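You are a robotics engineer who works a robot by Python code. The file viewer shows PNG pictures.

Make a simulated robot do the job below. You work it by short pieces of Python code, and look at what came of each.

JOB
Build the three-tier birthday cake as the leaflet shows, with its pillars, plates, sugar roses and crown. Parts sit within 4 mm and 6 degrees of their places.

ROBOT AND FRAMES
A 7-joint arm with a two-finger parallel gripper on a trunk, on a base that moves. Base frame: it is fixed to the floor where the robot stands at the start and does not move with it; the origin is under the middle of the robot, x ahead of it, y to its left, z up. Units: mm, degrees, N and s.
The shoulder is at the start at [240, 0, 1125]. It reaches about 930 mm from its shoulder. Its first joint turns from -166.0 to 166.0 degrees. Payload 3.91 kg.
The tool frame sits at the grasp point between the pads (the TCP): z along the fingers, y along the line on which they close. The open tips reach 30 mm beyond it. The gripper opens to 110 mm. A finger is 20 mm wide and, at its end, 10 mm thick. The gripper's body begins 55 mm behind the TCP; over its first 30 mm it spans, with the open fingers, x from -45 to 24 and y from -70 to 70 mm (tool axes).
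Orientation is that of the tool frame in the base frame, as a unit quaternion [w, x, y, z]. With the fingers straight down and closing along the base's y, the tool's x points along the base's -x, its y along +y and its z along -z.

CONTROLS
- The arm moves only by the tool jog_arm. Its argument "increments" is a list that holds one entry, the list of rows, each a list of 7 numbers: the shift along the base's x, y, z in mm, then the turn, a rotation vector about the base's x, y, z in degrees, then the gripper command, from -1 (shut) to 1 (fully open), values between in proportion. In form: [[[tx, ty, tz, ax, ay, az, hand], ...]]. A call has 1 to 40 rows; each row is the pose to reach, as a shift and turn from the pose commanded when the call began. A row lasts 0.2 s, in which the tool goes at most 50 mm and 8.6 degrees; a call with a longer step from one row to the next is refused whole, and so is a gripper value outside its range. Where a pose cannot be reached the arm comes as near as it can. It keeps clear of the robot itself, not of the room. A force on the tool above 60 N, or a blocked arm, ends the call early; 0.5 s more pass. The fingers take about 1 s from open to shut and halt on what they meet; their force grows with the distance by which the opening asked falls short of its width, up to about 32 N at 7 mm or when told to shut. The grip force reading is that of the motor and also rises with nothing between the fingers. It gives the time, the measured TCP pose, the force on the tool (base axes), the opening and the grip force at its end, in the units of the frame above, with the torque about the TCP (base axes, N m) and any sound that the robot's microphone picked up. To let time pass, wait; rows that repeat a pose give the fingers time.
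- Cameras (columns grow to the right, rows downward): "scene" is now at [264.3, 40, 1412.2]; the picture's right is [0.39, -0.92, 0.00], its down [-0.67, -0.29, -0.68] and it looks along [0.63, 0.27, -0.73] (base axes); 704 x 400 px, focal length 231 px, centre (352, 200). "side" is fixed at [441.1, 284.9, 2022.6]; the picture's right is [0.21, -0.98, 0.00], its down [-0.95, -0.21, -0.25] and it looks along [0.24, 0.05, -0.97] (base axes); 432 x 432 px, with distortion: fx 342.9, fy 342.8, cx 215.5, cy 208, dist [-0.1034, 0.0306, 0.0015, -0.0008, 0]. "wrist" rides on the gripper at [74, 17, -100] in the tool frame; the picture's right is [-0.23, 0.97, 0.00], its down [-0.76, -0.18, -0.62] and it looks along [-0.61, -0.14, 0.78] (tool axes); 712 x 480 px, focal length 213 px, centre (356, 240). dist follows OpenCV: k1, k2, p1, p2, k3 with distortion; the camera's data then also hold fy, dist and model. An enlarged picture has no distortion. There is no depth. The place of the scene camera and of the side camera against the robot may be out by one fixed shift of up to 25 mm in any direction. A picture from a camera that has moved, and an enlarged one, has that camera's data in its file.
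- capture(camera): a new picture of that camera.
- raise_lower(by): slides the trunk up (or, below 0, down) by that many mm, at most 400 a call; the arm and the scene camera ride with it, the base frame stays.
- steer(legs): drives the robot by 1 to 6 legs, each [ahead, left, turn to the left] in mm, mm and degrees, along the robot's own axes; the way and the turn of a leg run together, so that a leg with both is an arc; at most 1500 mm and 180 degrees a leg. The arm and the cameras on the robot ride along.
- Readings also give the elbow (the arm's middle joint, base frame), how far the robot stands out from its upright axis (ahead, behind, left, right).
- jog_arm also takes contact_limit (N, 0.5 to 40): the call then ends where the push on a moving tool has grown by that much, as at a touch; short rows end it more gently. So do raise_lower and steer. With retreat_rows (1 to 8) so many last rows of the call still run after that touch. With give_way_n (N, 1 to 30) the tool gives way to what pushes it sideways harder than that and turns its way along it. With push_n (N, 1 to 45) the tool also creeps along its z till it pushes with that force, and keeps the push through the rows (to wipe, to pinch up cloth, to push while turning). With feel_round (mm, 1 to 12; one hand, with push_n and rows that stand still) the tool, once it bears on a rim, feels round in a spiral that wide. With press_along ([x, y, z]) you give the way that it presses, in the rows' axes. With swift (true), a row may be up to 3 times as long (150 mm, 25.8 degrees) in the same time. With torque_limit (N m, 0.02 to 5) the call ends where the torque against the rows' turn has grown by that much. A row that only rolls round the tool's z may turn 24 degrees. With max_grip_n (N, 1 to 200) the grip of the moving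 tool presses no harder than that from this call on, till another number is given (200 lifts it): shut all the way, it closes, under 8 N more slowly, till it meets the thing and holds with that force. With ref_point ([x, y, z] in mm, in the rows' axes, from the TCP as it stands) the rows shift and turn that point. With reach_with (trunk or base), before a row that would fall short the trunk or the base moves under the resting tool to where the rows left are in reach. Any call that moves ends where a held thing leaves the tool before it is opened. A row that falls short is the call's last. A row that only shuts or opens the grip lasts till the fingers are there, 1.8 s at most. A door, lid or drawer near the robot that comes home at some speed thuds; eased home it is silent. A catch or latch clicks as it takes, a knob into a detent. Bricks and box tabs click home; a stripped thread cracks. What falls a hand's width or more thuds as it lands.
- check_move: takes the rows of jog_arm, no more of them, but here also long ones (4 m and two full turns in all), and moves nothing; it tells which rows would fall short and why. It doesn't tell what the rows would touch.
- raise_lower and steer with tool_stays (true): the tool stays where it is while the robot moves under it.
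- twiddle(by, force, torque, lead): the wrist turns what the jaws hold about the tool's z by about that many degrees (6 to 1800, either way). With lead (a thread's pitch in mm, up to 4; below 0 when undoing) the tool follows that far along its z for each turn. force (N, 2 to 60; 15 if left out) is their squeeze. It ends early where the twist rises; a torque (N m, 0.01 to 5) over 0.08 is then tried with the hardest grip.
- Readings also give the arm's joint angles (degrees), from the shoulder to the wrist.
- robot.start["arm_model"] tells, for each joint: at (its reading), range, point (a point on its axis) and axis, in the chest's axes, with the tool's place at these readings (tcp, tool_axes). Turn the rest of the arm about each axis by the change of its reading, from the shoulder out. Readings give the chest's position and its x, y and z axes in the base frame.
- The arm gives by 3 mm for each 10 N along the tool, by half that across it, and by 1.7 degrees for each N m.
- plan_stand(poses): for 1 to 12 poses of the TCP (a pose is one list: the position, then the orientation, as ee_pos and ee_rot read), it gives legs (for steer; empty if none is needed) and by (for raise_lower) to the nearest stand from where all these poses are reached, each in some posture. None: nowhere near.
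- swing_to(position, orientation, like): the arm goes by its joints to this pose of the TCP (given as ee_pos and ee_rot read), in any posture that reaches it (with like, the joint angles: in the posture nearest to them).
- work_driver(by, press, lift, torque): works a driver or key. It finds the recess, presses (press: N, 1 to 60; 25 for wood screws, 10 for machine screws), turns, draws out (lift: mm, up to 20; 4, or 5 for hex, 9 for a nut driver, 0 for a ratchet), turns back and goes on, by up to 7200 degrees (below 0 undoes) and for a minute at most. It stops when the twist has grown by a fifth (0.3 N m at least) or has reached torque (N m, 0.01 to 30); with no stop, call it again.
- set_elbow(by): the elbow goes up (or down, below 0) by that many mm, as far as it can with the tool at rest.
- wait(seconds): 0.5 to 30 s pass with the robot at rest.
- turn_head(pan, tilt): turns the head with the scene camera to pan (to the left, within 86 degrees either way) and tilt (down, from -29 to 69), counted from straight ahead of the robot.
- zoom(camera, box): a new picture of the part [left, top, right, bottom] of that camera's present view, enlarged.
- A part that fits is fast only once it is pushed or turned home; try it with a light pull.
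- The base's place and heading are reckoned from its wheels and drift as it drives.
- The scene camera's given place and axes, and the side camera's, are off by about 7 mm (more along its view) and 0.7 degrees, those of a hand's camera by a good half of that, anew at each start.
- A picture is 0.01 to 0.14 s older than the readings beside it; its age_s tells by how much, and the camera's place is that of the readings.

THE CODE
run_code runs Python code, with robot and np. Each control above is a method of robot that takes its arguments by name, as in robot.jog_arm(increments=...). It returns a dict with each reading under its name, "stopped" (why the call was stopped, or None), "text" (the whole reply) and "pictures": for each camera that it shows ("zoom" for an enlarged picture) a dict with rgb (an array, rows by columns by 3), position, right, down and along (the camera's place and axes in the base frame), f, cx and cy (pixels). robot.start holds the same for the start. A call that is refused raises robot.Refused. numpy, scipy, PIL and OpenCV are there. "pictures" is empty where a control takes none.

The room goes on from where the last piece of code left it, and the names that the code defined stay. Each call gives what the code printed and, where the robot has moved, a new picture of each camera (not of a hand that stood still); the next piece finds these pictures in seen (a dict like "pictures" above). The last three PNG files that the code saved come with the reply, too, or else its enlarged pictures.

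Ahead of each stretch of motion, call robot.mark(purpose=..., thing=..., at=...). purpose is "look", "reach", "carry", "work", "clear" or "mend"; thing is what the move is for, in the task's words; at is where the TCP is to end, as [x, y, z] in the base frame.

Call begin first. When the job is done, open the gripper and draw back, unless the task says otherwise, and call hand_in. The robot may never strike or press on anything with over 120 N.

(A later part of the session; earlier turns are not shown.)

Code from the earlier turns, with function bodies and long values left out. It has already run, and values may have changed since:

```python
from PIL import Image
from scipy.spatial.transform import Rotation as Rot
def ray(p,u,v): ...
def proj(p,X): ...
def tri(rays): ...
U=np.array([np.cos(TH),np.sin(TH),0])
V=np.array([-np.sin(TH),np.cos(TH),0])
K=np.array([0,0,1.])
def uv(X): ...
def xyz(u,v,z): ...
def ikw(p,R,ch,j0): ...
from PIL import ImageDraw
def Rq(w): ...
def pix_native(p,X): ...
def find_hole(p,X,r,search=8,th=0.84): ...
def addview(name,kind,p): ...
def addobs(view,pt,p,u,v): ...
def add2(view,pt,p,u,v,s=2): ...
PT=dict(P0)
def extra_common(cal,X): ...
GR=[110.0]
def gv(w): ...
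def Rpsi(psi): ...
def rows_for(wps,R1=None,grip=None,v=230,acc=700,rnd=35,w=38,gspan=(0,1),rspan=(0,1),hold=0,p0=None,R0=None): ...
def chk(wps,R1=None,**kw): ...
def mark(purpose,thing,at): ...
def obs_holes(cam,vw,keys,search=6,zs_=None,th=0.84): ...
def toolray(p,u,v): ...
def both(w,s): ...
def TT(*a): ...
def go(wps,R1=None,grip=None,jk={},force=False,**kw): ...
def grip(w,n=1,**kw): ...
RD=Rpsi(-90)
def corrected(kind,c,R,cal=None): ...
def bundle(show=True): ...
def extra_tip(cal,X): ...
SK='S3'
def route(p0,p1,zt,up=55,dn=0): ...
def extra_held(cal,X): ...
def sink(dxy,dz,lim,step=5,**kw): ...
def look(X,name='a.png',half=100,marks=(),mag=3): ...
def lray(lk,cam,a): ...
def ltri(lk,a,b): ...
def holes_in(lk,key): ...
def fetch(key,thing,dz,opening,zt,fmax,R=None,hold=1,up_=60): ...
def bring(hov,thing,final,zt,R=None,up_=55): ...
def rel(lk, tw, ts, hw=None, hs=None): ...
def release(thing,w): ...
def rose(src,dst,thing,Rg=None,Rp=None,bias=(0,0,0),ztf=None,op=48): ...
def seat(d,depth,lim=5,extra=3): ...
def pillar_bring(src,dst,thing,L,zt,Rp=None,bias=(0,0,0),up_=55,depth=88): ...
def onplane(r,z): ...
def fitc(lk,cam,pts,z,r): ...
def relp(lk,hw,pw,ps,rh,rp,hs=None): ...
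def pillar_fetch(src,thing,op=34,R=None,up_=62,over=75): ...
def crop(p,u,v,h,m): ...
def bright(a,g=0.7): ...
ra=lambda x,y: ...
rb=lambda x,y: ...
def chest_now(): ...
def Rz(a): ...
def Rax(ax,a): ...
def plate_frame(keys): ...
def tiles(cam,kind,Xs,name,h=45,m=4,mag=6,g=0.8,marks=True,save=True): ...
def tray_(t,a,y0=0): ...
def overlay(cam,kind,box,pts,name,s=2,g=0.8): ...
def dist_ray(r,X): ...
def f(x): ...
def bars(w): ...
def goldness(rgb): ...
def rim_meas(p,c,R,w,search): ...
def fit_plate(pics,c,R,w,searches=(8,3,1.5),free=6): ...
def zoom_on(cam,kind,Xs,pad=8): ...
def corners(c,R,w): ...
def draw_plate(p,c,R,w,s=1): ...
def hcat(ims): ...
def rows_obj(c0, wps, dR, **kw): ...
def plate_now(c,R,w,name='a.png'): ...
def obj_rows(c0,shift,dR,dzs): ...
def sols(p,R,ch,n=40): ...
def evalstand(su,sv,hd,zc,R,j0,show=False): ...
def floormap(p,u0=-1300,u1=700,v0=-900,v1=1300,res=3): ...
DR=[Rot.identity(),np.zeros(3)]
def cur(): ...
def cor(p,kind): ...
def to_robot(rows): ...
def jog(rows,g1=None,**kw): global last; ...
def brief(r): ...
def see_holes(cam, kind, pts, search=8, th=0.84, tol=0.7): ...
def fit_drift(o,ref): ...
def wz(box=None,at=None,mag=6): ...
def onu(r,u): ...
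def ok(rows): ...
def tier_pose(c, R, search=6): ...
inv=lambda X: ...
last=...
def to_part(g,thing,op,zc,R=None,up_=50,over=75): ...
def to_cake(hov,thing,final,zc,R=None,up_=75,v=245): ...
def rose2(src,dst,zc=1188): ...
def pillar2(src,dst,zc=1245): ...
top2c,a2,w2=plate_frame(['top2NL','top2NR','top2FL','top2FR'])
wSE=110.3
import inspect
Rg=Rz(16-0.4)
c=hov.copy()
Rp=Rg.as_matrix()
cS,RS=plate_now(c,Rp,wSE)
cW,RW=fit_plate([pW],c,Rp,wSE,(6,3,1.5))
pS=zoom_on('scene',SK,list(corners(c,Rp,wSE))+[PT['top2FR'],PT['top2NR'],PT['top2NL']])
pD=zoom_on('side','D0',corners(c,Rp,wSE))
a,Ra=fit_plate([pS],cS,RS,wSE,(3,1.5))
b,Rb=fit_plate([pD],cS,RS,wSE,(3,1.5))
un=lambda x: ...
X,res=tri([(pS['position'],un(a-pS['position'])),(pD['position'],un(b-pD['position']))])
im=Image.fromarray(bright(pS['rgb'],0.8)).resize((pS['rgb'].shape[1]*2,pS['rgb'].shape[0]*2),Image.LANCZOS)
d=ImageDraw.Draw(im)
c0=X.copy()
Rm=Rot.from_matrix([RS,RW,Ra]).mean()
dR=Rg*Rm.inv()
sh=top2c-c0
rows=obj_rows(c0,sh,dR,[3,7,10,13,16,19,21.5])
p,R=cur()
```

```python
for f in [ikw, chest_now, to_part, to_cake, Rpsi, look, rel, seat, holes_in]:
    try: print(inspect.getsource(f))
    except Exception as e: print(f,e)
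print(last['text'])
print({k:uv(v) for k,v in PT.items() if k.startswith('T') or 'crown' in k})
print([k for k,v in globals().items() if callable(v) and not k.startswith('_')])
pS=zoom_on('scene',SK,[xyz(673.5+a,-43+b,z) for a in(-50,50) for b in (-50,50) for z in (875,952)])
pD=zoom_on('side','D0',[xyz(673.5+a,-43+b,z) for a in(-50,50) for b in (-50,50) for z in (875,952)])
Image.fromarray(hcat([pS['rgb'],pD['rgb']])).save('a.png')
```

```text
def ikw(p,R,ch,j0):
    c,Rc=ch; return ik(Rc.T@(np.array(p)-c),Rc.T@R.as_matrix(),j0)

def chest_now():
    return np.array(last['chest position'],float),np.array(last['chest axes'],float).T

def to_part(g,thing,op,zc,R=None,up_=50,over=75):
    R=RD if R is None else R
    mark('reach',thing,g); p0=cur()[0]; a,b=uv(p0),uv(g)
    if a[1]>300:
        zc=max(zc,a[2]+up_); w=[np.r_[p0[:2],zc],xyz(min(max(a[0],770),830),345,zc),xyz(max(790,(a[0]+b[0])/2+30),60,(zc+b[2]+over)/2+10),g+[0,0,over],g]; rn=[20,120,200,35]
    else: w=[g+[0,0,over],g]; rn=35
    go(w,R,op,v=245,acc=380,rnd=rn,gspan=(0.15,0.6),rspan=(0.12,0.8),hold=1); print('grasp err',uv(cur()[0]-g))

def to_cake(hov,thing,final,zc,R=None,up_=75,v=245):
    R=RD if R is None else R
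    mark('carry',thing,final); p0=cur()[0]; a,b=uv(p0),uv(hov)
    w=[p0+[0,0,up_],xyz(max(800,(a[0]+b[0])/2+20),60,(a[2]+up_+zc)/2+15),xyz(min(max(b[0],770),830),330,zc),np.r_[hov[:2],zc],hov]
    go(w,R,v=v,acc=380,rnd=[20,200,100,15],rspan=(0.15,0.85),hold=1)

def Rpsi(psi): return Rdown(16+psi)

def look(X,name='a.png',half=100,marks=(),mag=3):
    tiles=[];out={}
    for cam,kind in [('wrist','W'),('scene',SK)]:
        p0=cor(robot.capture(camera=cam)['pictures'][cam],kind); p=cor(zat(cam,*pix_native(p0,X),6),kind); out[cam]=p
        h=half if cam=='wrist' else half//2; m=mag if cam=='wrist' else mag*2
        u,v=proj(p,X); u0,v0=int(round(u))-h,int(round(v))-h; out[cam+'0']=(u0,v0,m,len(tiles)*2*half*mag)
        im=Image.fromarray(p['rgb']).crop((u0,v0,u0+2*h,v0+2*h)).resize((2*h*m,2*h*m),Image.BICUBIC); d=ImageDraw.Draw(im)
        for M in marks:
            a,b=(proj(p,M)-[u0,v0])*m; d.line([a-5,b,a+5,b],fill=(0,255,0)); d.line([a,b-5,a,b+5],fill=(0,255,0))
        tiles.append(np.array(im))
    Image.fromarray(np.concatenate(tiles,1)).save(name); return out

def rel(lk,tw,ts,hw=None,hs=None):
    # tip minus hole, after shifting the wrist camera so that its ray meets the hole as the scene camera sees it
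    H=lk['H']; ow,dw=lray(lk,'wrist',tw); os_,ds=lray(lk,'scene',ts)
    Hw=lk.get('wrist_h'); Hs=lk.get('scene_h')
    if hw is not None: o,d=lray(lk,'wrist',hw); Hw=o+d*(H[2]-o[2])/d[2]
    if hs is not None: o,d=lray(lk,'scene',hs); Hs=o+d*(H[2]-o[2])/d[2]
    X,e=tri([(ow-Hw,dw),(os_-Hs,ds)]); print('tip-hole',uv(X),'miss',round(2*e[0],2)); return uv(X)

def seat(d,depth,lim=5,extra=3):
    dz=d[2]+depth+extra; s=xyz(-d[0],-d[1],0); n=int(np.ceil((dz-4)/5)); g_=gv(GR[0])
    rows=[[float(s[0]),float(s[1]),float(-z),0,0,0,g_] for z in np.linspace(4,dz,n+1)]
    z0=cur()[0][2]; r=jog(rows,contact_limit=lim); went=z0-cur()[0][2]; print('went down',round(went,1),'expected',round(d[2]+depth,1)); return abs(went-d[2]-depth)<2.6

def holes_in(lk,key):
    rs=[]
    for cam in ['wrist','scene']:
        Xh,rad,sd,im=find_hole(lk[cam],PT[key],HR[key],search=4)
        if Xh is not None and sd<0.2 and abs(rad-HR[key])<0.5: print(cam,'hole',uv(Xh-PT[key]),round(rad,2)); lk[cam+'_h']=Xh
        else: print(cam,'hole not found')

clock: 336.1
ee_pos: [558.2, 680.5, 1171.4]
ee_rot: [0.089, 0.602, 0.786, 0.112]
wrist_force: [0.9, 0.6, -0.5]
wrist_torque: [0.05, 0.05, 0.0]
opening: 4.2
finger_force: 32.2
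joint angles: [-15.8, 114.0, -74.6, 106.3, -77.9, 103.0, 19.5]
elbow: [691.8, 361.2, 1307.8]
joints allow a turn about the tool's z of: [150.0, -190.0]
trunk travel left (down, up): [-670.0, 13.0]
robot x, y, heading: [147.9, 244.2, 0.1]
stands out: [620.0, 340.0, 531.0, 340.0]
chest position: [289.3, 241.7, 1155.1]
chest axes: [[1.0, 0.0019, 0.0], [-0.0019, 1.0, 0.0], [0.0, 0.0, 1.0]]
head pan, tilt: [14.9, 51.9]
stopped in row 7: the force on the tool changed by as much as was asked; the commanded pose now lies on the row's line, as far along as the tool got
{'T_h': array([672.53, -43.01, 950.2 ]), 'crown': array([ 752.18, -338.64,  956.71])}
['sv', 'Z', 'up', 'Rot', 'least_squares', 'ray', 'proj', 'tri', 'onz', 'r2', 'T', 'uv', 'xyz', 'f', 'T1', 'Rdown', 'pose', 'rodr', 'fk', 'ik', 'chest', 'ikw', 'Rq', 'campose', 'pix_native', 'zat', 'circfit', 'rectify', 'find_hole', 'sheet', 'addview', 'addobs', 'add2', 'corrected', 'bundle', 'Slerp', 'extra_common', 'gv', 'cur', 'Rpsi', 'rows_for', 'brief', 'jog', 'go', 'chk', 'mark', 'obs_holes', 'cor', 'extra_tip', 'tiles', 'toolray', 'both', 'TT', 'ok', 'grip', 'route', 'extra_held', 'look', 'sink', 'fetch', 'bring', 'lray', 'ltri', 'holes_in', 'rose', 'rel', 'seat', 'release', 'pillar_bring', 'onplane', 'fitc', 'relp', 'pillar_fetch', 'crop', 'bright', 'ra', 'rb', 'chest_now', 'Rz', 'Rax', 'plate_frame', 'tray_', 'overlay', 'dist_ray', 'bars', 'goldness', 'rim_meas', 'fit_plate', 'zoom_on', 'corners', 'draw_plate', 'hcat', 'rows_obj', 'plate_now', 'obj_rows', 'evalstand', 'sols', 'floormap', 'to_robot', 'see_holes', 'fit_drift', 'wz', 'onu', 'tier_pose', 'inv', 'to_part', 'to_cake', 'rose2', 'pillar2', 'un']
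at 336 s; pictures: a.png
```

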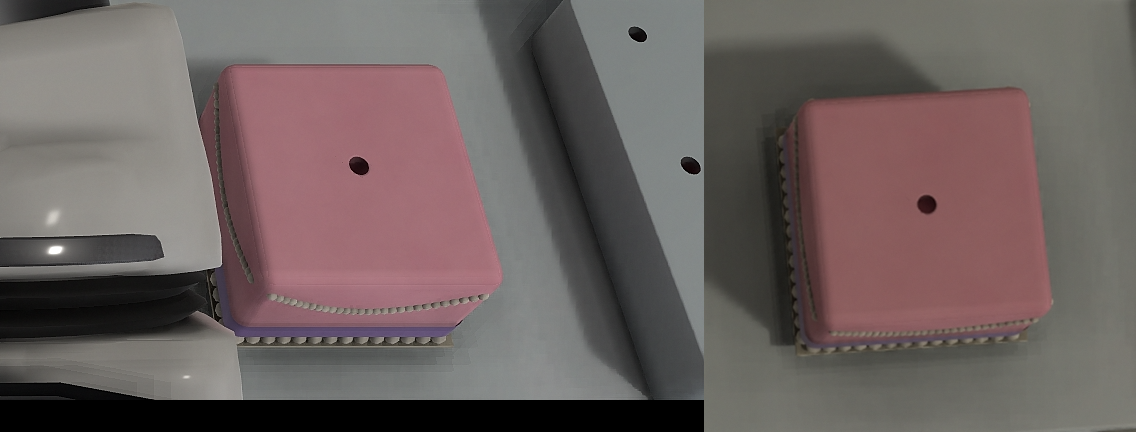

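```python
print(robot.start['arm_model'])
print(DR[0].as_rotvec(),DR[1])
Image.new('RGB',(8,8)).save('a.png')
```

```text
{'at': [85.86, 107.36, -61.63, 104.8, -64.3, 111.2, -151.78], 'range': [[-164.0, 164.0], [-66.0, 124.0], [-147.0, 147.0], [2.0, 147.0], [-164.0, 164.0], [-115.0, 115.0], [-172.0, 172.0]], 'point': [[100.0, 0.0, 100.0], [100.0, 0.0, 0.0], [107.4, -102.8, 32.2], [155.4, -335.5, 123.4], [260.1, -315.3, 179.4], [461.1, -207.3, 268.1], [461.2, -207.3, 198.1]], 'axis': [[0.0, 0.0, -1.0], [-0.9974, -0.0721, 0.0], [0.0688, -0.952, 0.2984], [-0.4929, 0.2276, 0.8398], [0.821, 0.4412, 0.3623], [-0.4733, 0.8809, -0.0001], [0.0006, 0.0002, -1.0]], 'slides': [False, False, False, False, False, False, False], 'tcp': [461.2, -207.2, 63.1], 'tool_axes': [[-1.0, -0.0005, -0.0006], [-0.0005, 1.0, 0.0002], [0.0006, 0.0002, -1.0]]}
[0.   0.   0.01] [3.62 3.16 0.  ]
at 336 s; pictures: a.png
```

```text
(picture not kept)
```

```python
pS=zoom_on('scene',SK,[xyz(673.5+a,-43+b,z) for a in(-50,50) for b in (-50,50) for z in (875,952)])
print(pS['rgb'].shape)
im=Image.fromarray(bright(pS['rgb'],0.8)).crop((170,40,540,370)).resize((1110,990),Image.BICUBIC); im.save('a.png')
im=Image.fromarray(bright(pD['rgb'],0.7)).crop((50,70,370,380)).resize((960,930),Image.BICUBIC); im.save('b.png')
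```

```text
(400, 704, 3)
at 336 s; pictures: a.png, b.png
```

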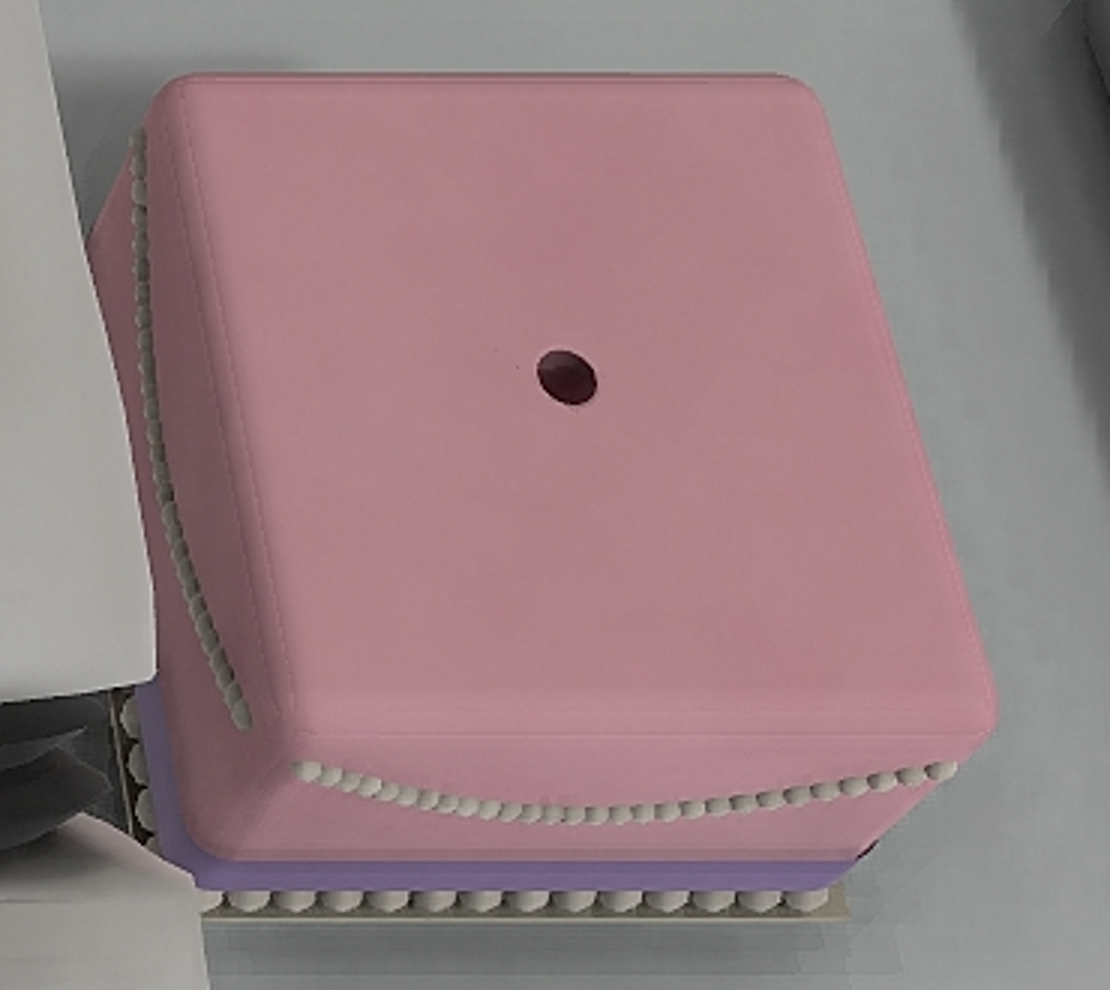

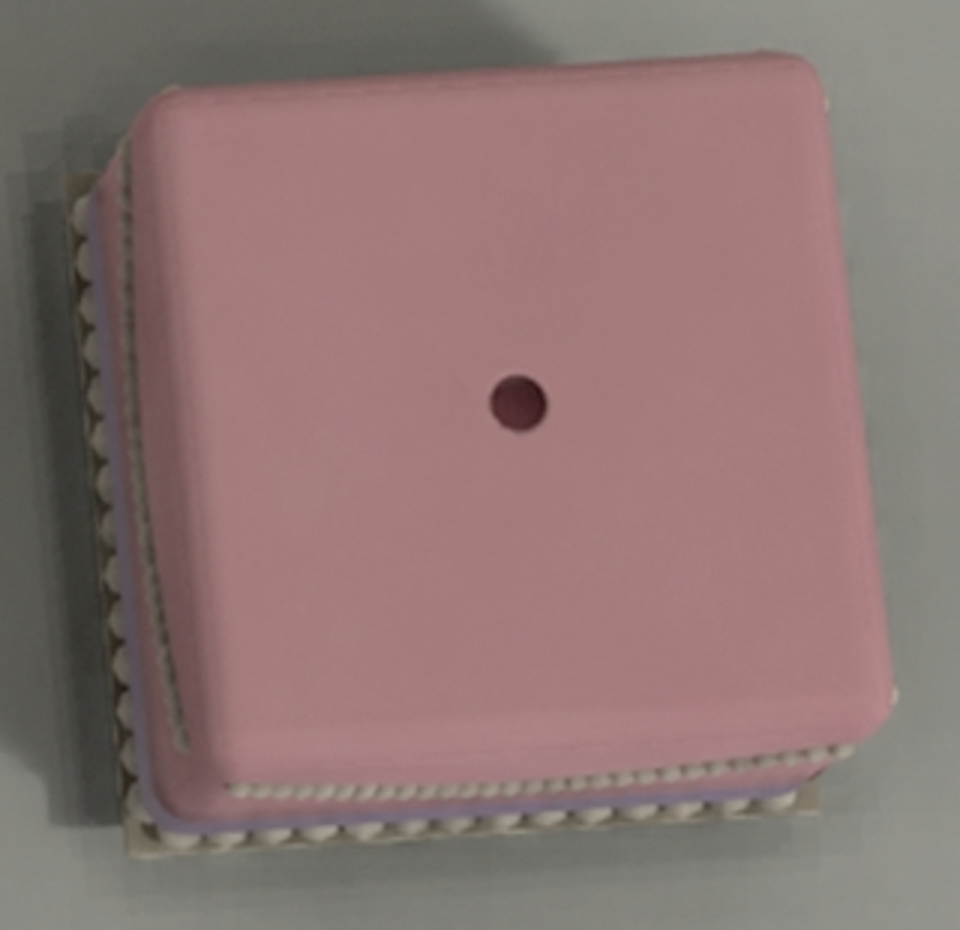

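```python
sS=lambda x,y:ray(pS,170+x/3,40+y/3); sD=lambda x,y:ray(pD,50+x/3,70+y/3)
for n,a_,b_ in [('hole',(567,377),(519,403)),('card NR',(849,917),(822,812)),('swagL',(307,770),(236,791)),('swagR',(941,769),(846,751))]:
    X_,e=tri([sS(*a_),sD(*b_)]); print(n,uv(X_),np.round(e,2))
hT=tri([sS(567,377),sD(519,403)])[0]
u0=uv(hT)[0]
for n,a_ in [('swag low',(590,815)),('edge bottom',(640,737)),('ribbon top',(540,860))]:
    print(n,uv(onu(sS(*a_),u0-45.5)))
zc_=879.5
for n,a_ in [('NL',(130,857)),('NR',(822,812)),('FL',(67,174))]:
    o_,d_=sD(*a_); print(n,uv(o_+d_*(zc_-o_[2])/d_[2]))
for a_ in [(210,918),(849,917)]:
    o_,d_=sS(*a_); print(uv(o_+d_*(zc_-o_[2])/d_[2]))
for a_ in [(200,72),(780,73)]:
    o_,d_=sS(*a_); print(uv(o_+d_*(948.5-o_[2])/d_[2]))
Image.new('RGB',(8,8)).save('a.png')
```

```text
hole [672.66 -42.86 949.98] [0.09 0.09]
card NR [624.66 -90.69 881.58] [0.09 0.09]
swagL [625.45  -2.45 940.16] [0.22 0.22]
swagR [626.05 -82.81 938.1 ] [0.18 0.18]
swag low [627.16 -45.29 916.97]
edge bottom [627.16 -42.47 946.97]
ribbon top [627.16 -44.23 898.3 ]
NL [624.8    4.66 879.5 ]
NR [624.83 -91.18 879.5 ]
FL [720.89   4.6  879.5 ]
[625.13  -4.16 879.5 ]
[625.33 -91.53 879.5 ]
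[717.12  -3.19 948.5 ]
[717.11 -82.78 948.5 ]
at 336 s; pictures: a.png
```

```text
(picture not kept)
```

```python
cT=xyz(672.75,-43.1,950.0)
gT=cT+K*5.0
p,R=cur(); tz=R.apply([0,0,1]); back=p-tz*45
w=[back+K*5,xyz(720,370,1222),xyz(760,110,1120),gT+K*70,gT]
GRs=GR[0]; GR[0]=15
rows,_=rows_for(w,RD,110,v=245,acc=380,rnd=[18,100,140,35],gspan=(0.25,0.7),rspan=(0.1,0.7),hold=1); GR[0]=GRs
print(len(rows),ok(rows))
for r in rows[::2]: print(uv(p+np.array(r[:3])),round((r[6]+1)*55))
Image.new('RGB',(8,8)).save('a.png')
```

```text
19 True
[ 721.85  509.12 1178.69] 15
[ 712.64  484.49 1220.  ] 15
[ 719.86  388.05 1217.  ] 15
[ 731.62  294.85 1192.26] 39
[ 744.24  205.09 1156.95] 68
[ 743.21  116.36 1117.51] 96
[ 716.88   34.44 1073.1 ] 110
[ 676.89  -35.83 1021.37] 110
[672.75 -43.1  962.55] 110
[672.75 -43.1  955.  ] 110
at 336 s; pictures: scene, wrist, side, a.png
```

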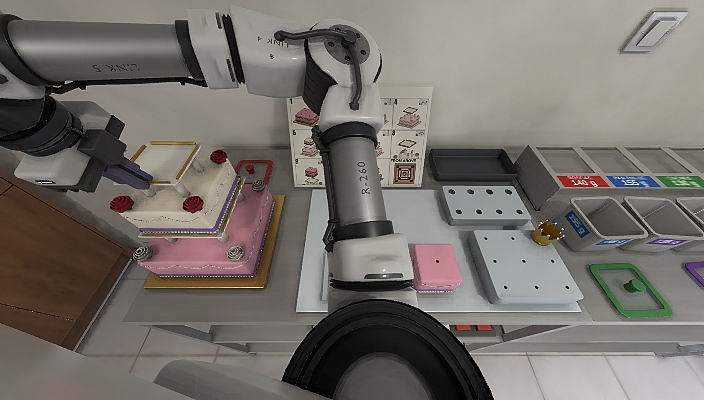

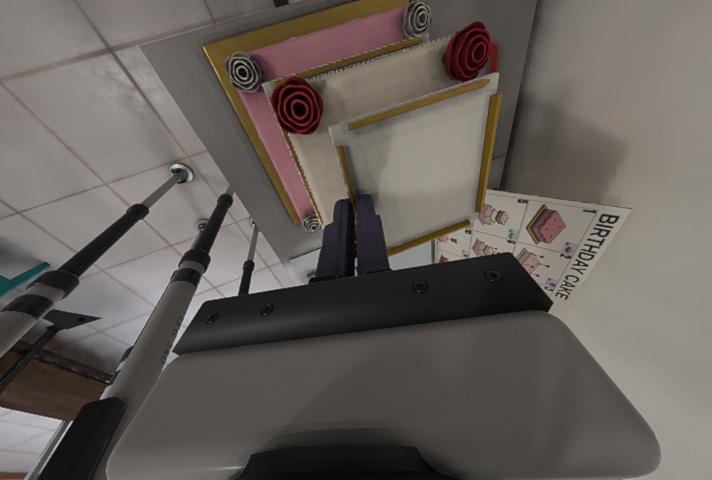

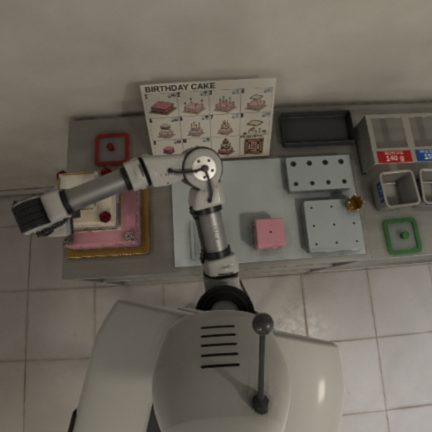

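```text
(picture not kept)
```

```python
mark('clear','small plate',back); grip(15)
p,R=cur(); back=p-R.apply([0,0,1])*48
mark('reach','top tier',gT)
w=[back,xyz(720,370,1222),xyz(760,110,1125),gT+K*85,gT]
go(w,RD,110,v=245,acc=380,rnd=[18,100,140,35],gspan=(0.25,0.7),rspan=(0.1,0.7),hold=1); print('err',uv(cur()[0]-gT))
cP,RP=plate_now(top2c+K*3.7,Rg.as_matrix(),wSE)
pW=wz([200,40,560,300]); pS=zoom_on('scene',SK,[xyz(673.5+a,-43+b,z) for a in(-70,70) for b in (-50,50) for z in (875,990)])
Image.fromarray(hcat([pW['rgb'],pS['rgb']])).save('b.png')
```

```text
t 336.9 uvz [ 723.68  509.1  1171.3 ] F [-0.1, -0.2, -0.7] T [0.02, -0.03, 0.03] open 15.2 0.1 j [-16, 114, -75, 106, -78, 103, 20] STOP: 
    ['mean force: [-0.25, 0.03, -0.01]']
t 341.1 uvz [672.32 -44.13 956.1 ] F [0.2, 0.2, -0.5] T [-0.03, -0.02, 0.0] open 110.0 0.0 j [94, 90, -89, 144, -89, 91, -55] STOP: 
err [-0.43 -1.03  1.1 ]
n [[24, 24, 24, 24]] rms 0.01 c [ 782.03  505.31 1144.23] yaw -0.4 normal tilt u,v [ 0.13 -0.01]
n [[24, 24, 24, 24], [24, 24, 24, 22]] rms 0.07 c [ 784.59  507.9  1141.97] yaw -0.46 normal tilt u,v [-0.17 -0.35]
at 341 s; pictures: scene, wrist, side, a.png, b.png
```

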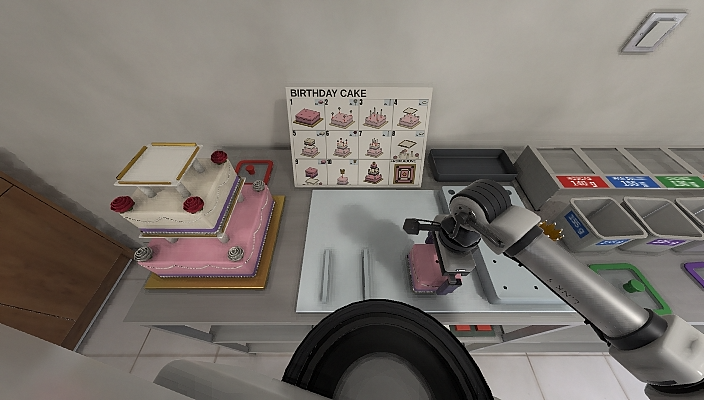

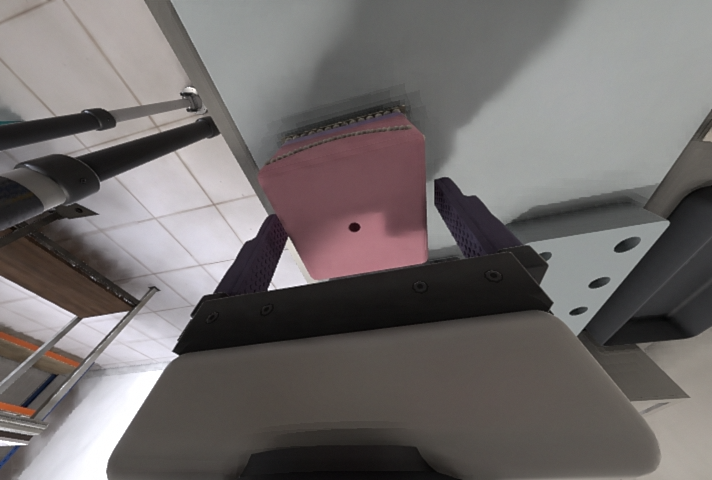

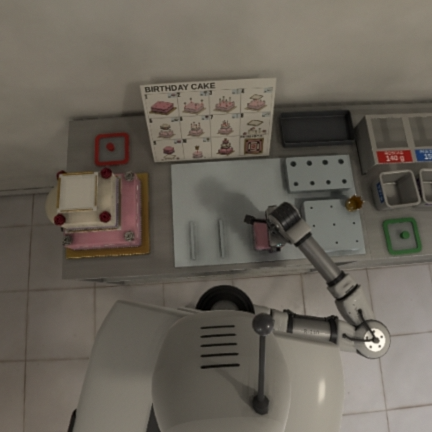

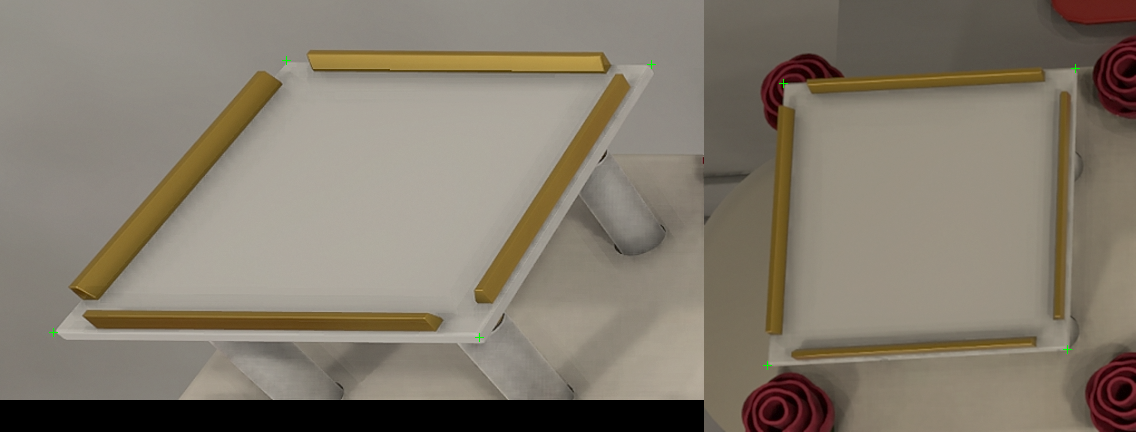

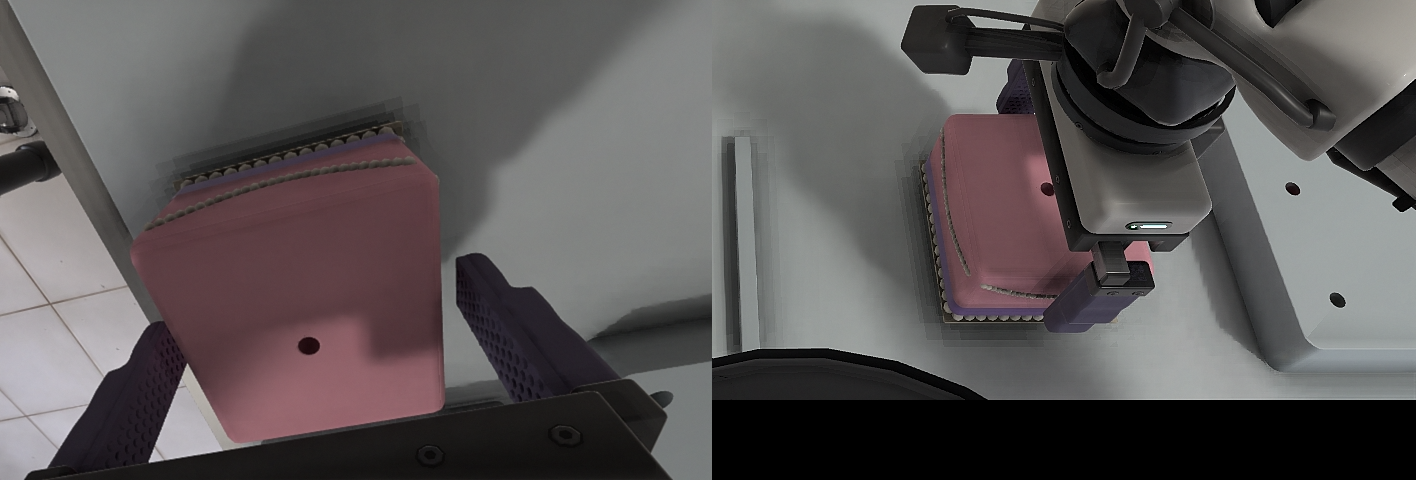

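```python
def hole_w(X,search=6):
    p0=cor(robot.capture(camera='wrist')['pictures']['wrist'],'W'); pw=wz(at=pix_native(p0,X),mag=6)
    Xh,rad,sd,im=find_hole(pw,X,3.9,search=search); return Xh,rad,sd,pw
Xh,rad,sd,pw=hole_w(cT); print(uv(Xh),rad,sd,'rel tcp',uv(Xh-cur()[0]))
if abs(uv(Xh-cur()[0])[0])<2.5:
    grip(0,max_grip_n=16)
    Xh2,rad,sd,pw=hole_w(cT); print(uv(Xh2),rad,sd,'rel tcp',uv(Xh2-cur()[0]))
pW=wz([200,40,560,300]); Image.fromarray(pW['rgb']).save('a.png')
```

```text
[674.31 -44.13 950.  ] 3.954037515429552 0.07996519185667048 rel tcp [ 1.99 -0.   -6.1 ]
t 342.3 uvz [672.2 -44.2 955.9] F [-0.4, -0.1, -0.2] T [-0.05, -0.11, 0.04] open 96.3 16.3 j [94, 90, -89, 144, -89, 91, -55] STOP: 
    ['mean force: [-0.17, -0.08, -0.01]']
[674.37 -44.06 950.  ] 3.9544344227417136 0.08871102362155138 rel tcp [ 2.18  0.13 -5.9 ]
at 342 s; pictures: scene, wrist, side, a.png
```

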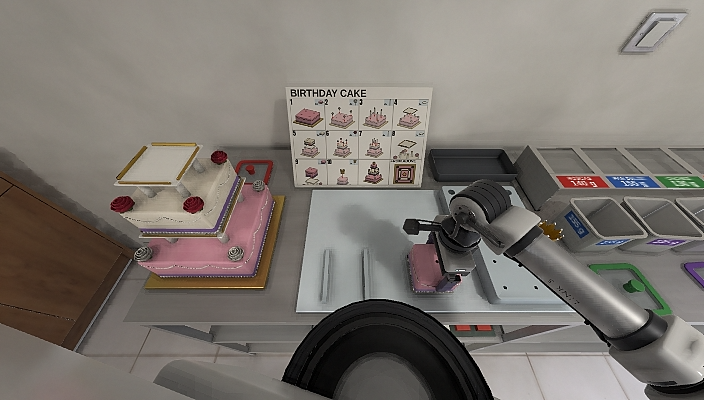

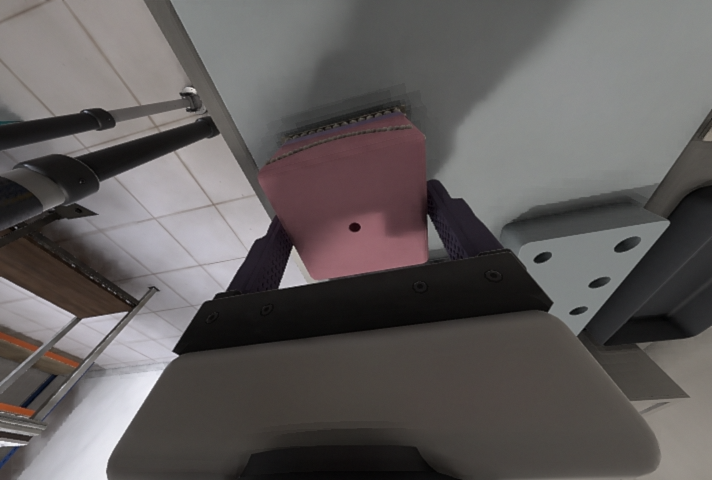

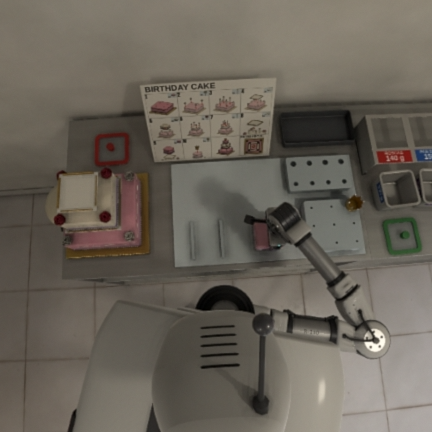

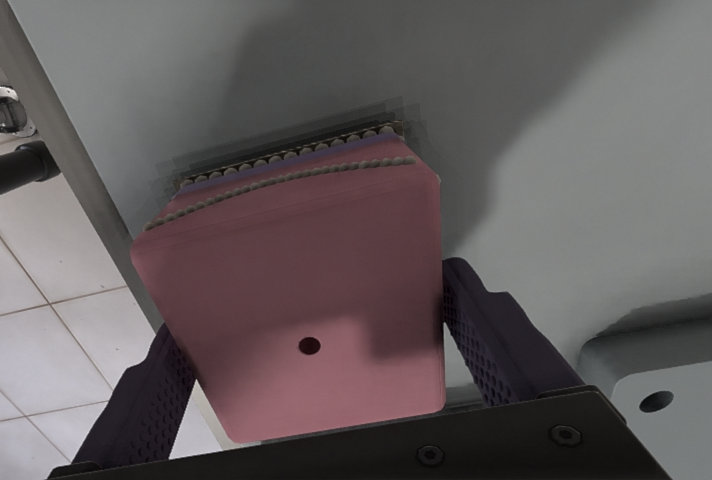

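```python
pS=zoom_on('scene',SK,[xyz(a,-43+b,z) for a in(615,640) for b in (-25,25) for z in (905,960)],pad=3)
pS2=zoom_on('scene',SK,[xyz(a,-43+b,z) for a in(705,735) for b in (-25,25) for z in (925,970)],pad=3)
Image.fromarray(hcat([bright(pS['rgb'],0.7),bright(pS2['rgb'],0.7)])).save('a.png')
pW1=wz([240,195,330,255]); pW2=wz([395,160,485,220])
Image.fromarray(hcat([bright(pW1['rgb'],0.55),bright(pW2['rgb'],0.55)])).save('b.png')
pD=zoom_on('side','D0',[xyz(673.5+a,-43+b,z) for a in(-62,62) for b in (-50,50) for z in (875,960)])
Image.fromarray(bright(pD['rgb'],0.7)).resize((864,864),Image.BICUBIC).save('c.png')
```

```text
at 342 s; pictures: a.png, b.png, c.png
```

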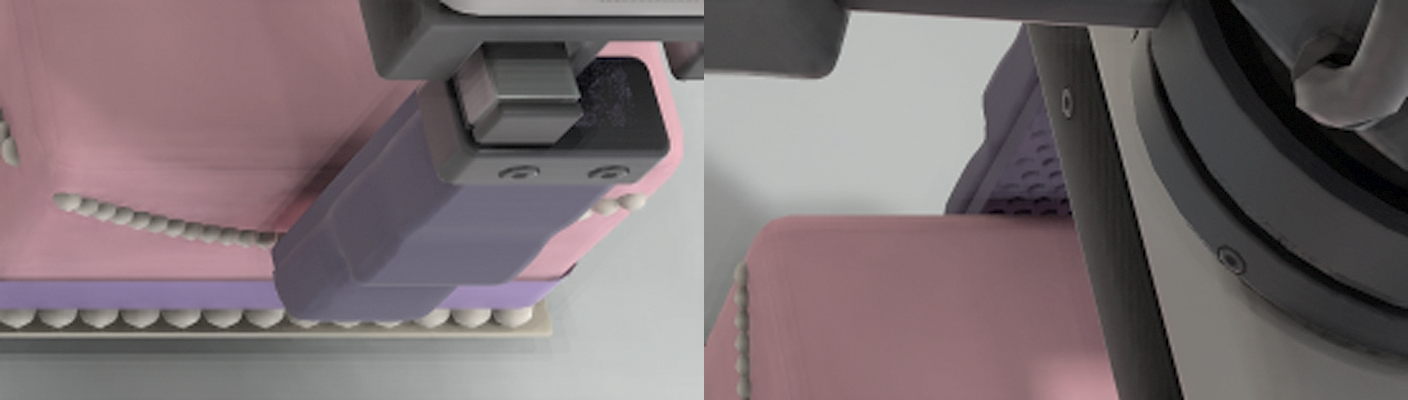

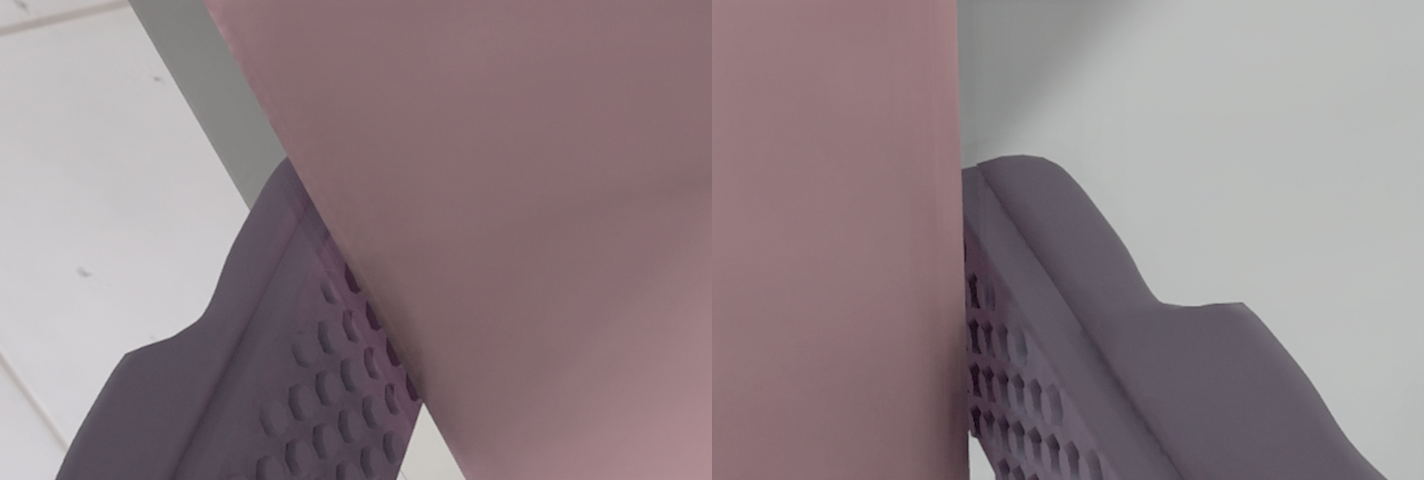

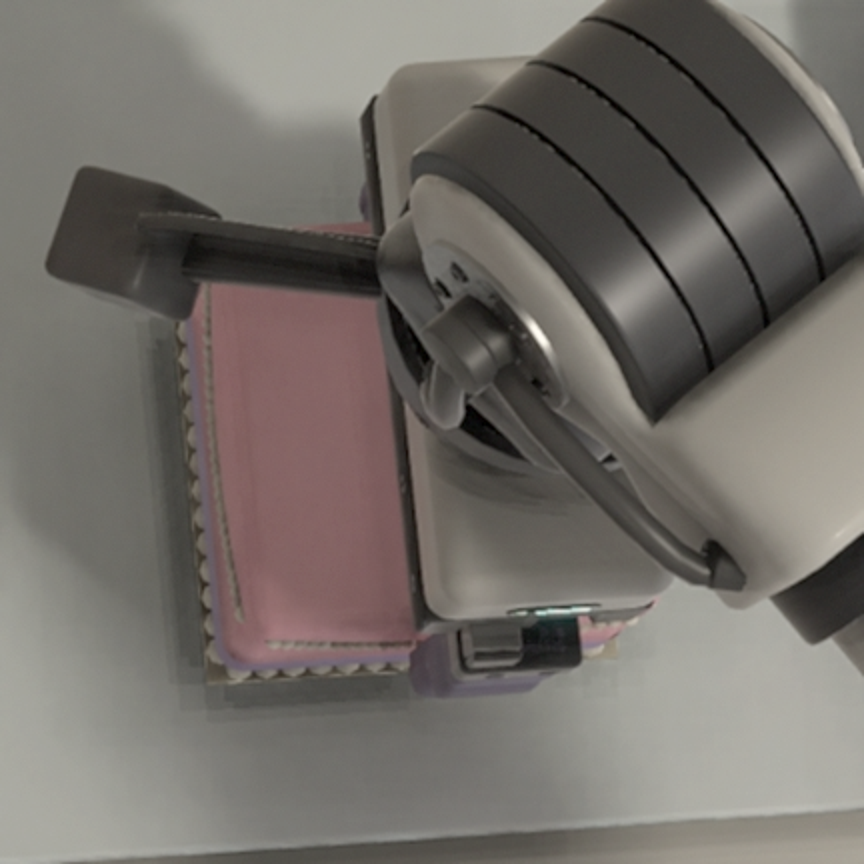

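```python
offT=Xh2-cur()[0]; tcpT=cur()[0].copy()
seatT=np.r_[cP[:2],1141.9+70.5]
mark('carry','top tier',seatT+K*5.9)
go([cur()[0]+K*18],v=60,acc=200,hold=3)
Xh3,rad,sd,pw=hole_w(cur()[0]+offT); print('rel tcp',uv(Xh3-cur()[0]),rad,'was',uv(offT))
pW=wz([200,40,560,300]); Image.fromarray(pW['rgb']).save('a.png')
```

```text
t 343.6 uvz [672.39 -44.98 973.6 ] F [0.2, 0.1, -4.3] T [-0.01, 0.01, -0.02] open 96.3 16.6 j [94, 91, -86, 144, -86, 92, -56] STOP: 
    ['mean force: [-0.38, -0.1, -3.0]']
rel tcp [ 1.44  0.38 -5.9 ] 4.002878081656711 was [ 2.18  0.13 -5.9 ]
at 344 s; pictures: scene, wrist, side, a.png
```

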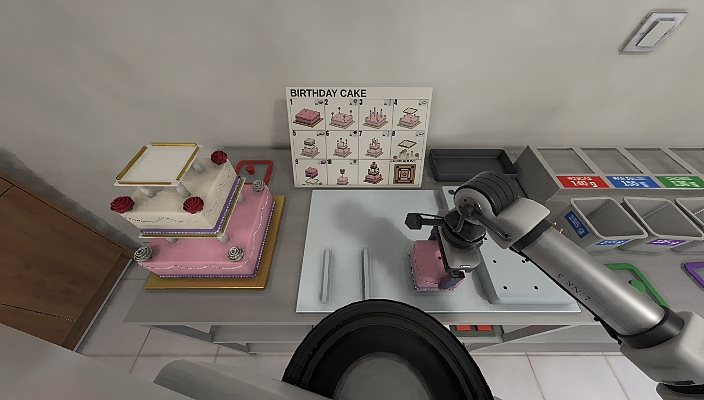

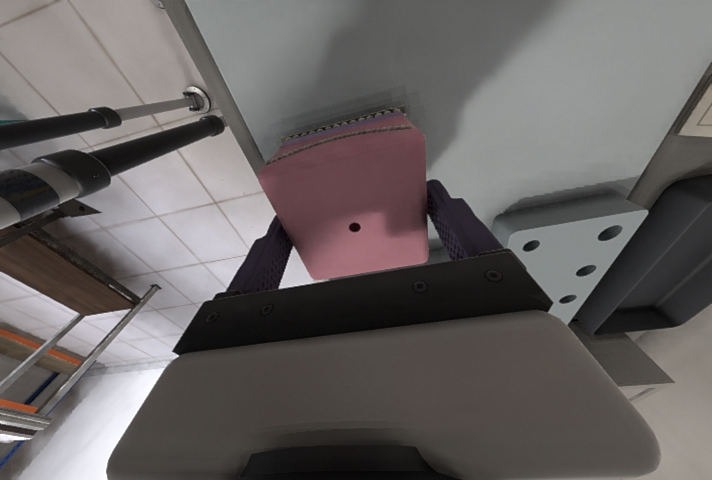

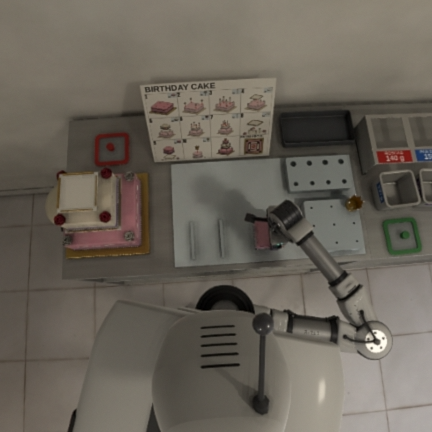

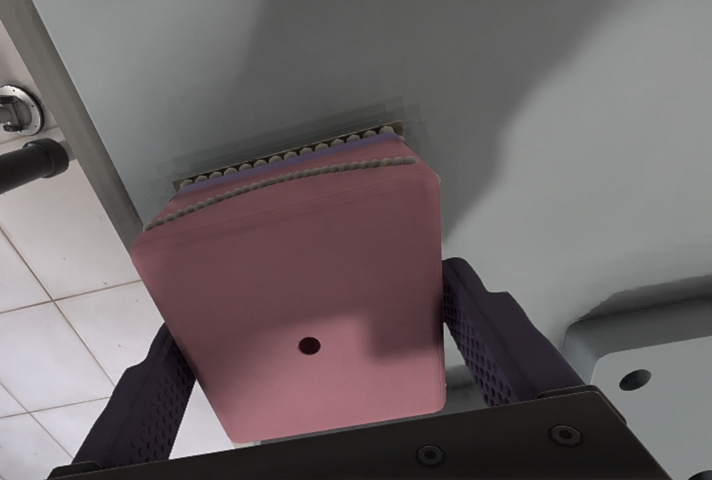

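```python
p,R=cur()
RT=Rz(-0.4)*RD
hov=seatT+K*(5.9+17)-xyz(0.7,0.7,0)
w=[p+K*70,xyz(760,100,1160),xyz(785,330,1252),np.r_[hov[:2],1252],hov]
rows,_=rows_for(w,RT,v=200,acc=300,rnd=[40,140,100,14],hold=1)
print(len(rows),ok(rows))
for r in rows[::2]: print(uv(p+np.array(r[:3])))
if ok(rows):
    jog(rows); print('err',uv(cur()[0]-hov))
    ct=cur()[0]-K*5.9
    box=[ct+xyz(a,b,z) for a in(-55,55) for b in(-55,55) for z in(-90,5)]
    pS=zoom_on('scene',SK,box); pD=zoom_on('side','D0',box)
    Image.fromarray(hcat([bright(pS['rgb'],0.8),bright(pD['rgb'],0.8)])).save('a.png')
    pW=wz([230,60,470,220]); Image.fromarray(bright(pW['rgb'],0.7)).save('b.png')
```

```text
22 True
[672.39 -44.98 979.55]
[ 674.09  -42.17 1026.84]
[ 701.52    3.22 1082.3 ]
[ 733.58   60.85 1126.32]
[ 756.43  126.02 1165.2 ]
[ 770.24  196.66 1198.45]
[ 778.18  270.25 1226.97]
[ 783.17  347.03 1246.  ]
[ 784.4   426.03 1252.  ]
[ 783.97  494.8  1251.92]
[ 783.89  507.2  1235.3 ]
t 348.3 uvz [ 784.3   506.96 1234.6 ] F [0.1, 0.5, -2.2] T [0.0, -0.03, -0.01] open 96.3 16.0 j [-15, 117, -75, 84, -64, 106, 2] STOP: 
err [ 0.41 -0.24 -0.7 ]
at 348 s; pictures: scene, wrist, side, a.png, b.png
```

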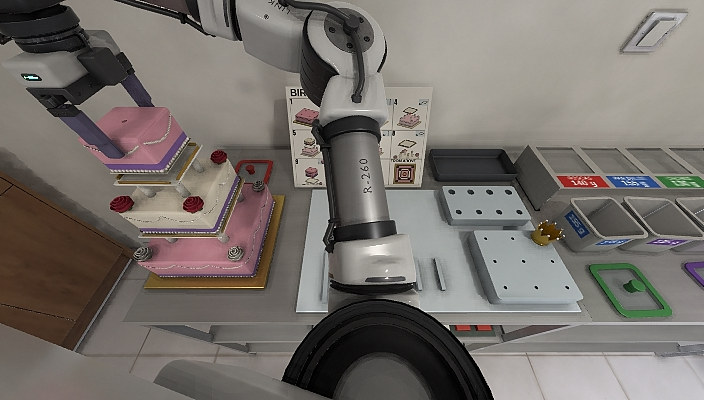

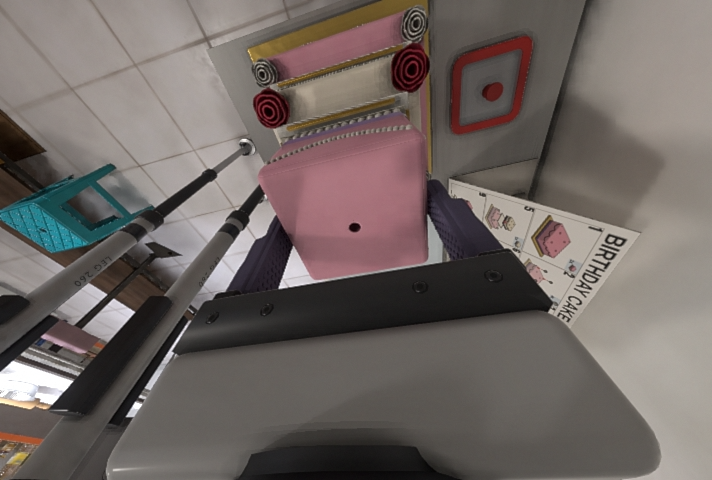

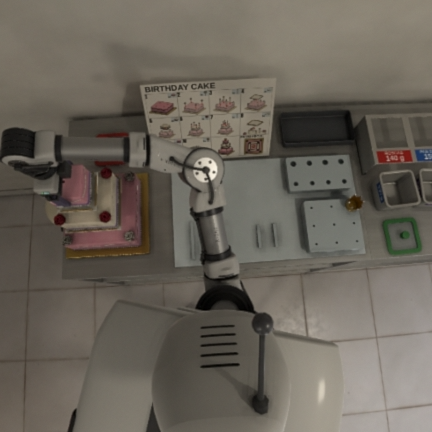

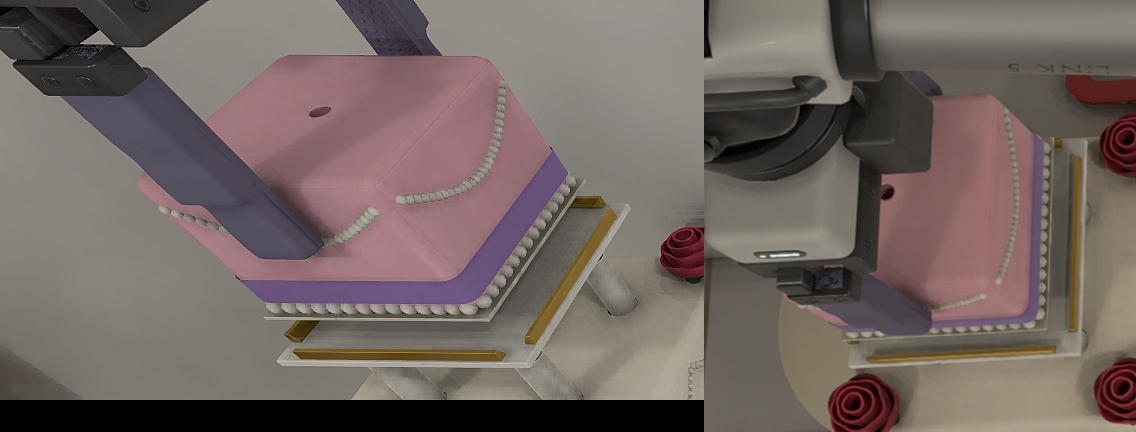

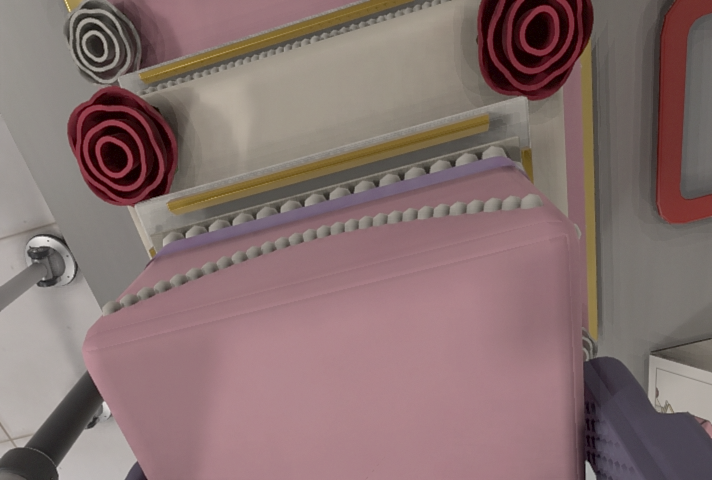

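```python
box=[ct+xyz(a,b,z) for a in(-55,55) for b in(-55,55) for z in(-90,-68)]
pS=zoom_on('scene',SK,box,pad=3); pD=zoom_on('side','D0',box,pad=3)
cc=ct-K*68.9
pts=list(corners(cc,Rg.as_matrix(),96.0))+list(corners(cP,RP,109.4))
def show(p,s,name):
    im=Image.fromarray(bright(p['rgb'],0.75)); im=im.resize((im.width*s,im.height*s),Image.BICUBIC); d=ImageDraw.Draw(im)
    for X in pts:
        a,b=proj(p,X)*s; d.line([a-5,b,a+5,b],fill=(0,255,0)); d.line([a,b-5,a,b+5],fill=(0,255,0))
    im.save(name); print(np.round(proj(p,np.array(pts))*s))
show(pS,2,'a.png'); show(pD,2,'b.png')
for cam,kind in [('scene',SK),('side','D0')]:
    print(cam,{k:uv(v-ct) for k,v in see_holes(cam,kind,{'h':(ct,3.9)}).items()})
```

```text
[[ 566.  100.]
 [1229.  105.]
 [ 900.  583.]
 [ 138.  577.]
 [ 623.  165.]
 [1351.  175.]
 [1008.  719.]
 [ 158.  708.]]
[[137. 153.]
 [725. 121.]
 [707. 687.]
 [104. 720.]
 [140. 150.]
 [798. 118.]
 [781. 751.]
 [103. 787.]]
scene {'h': array([2.84, 4.97, 0.  ])}
side {}
at 348 s; pictures: a.png, b.png
```

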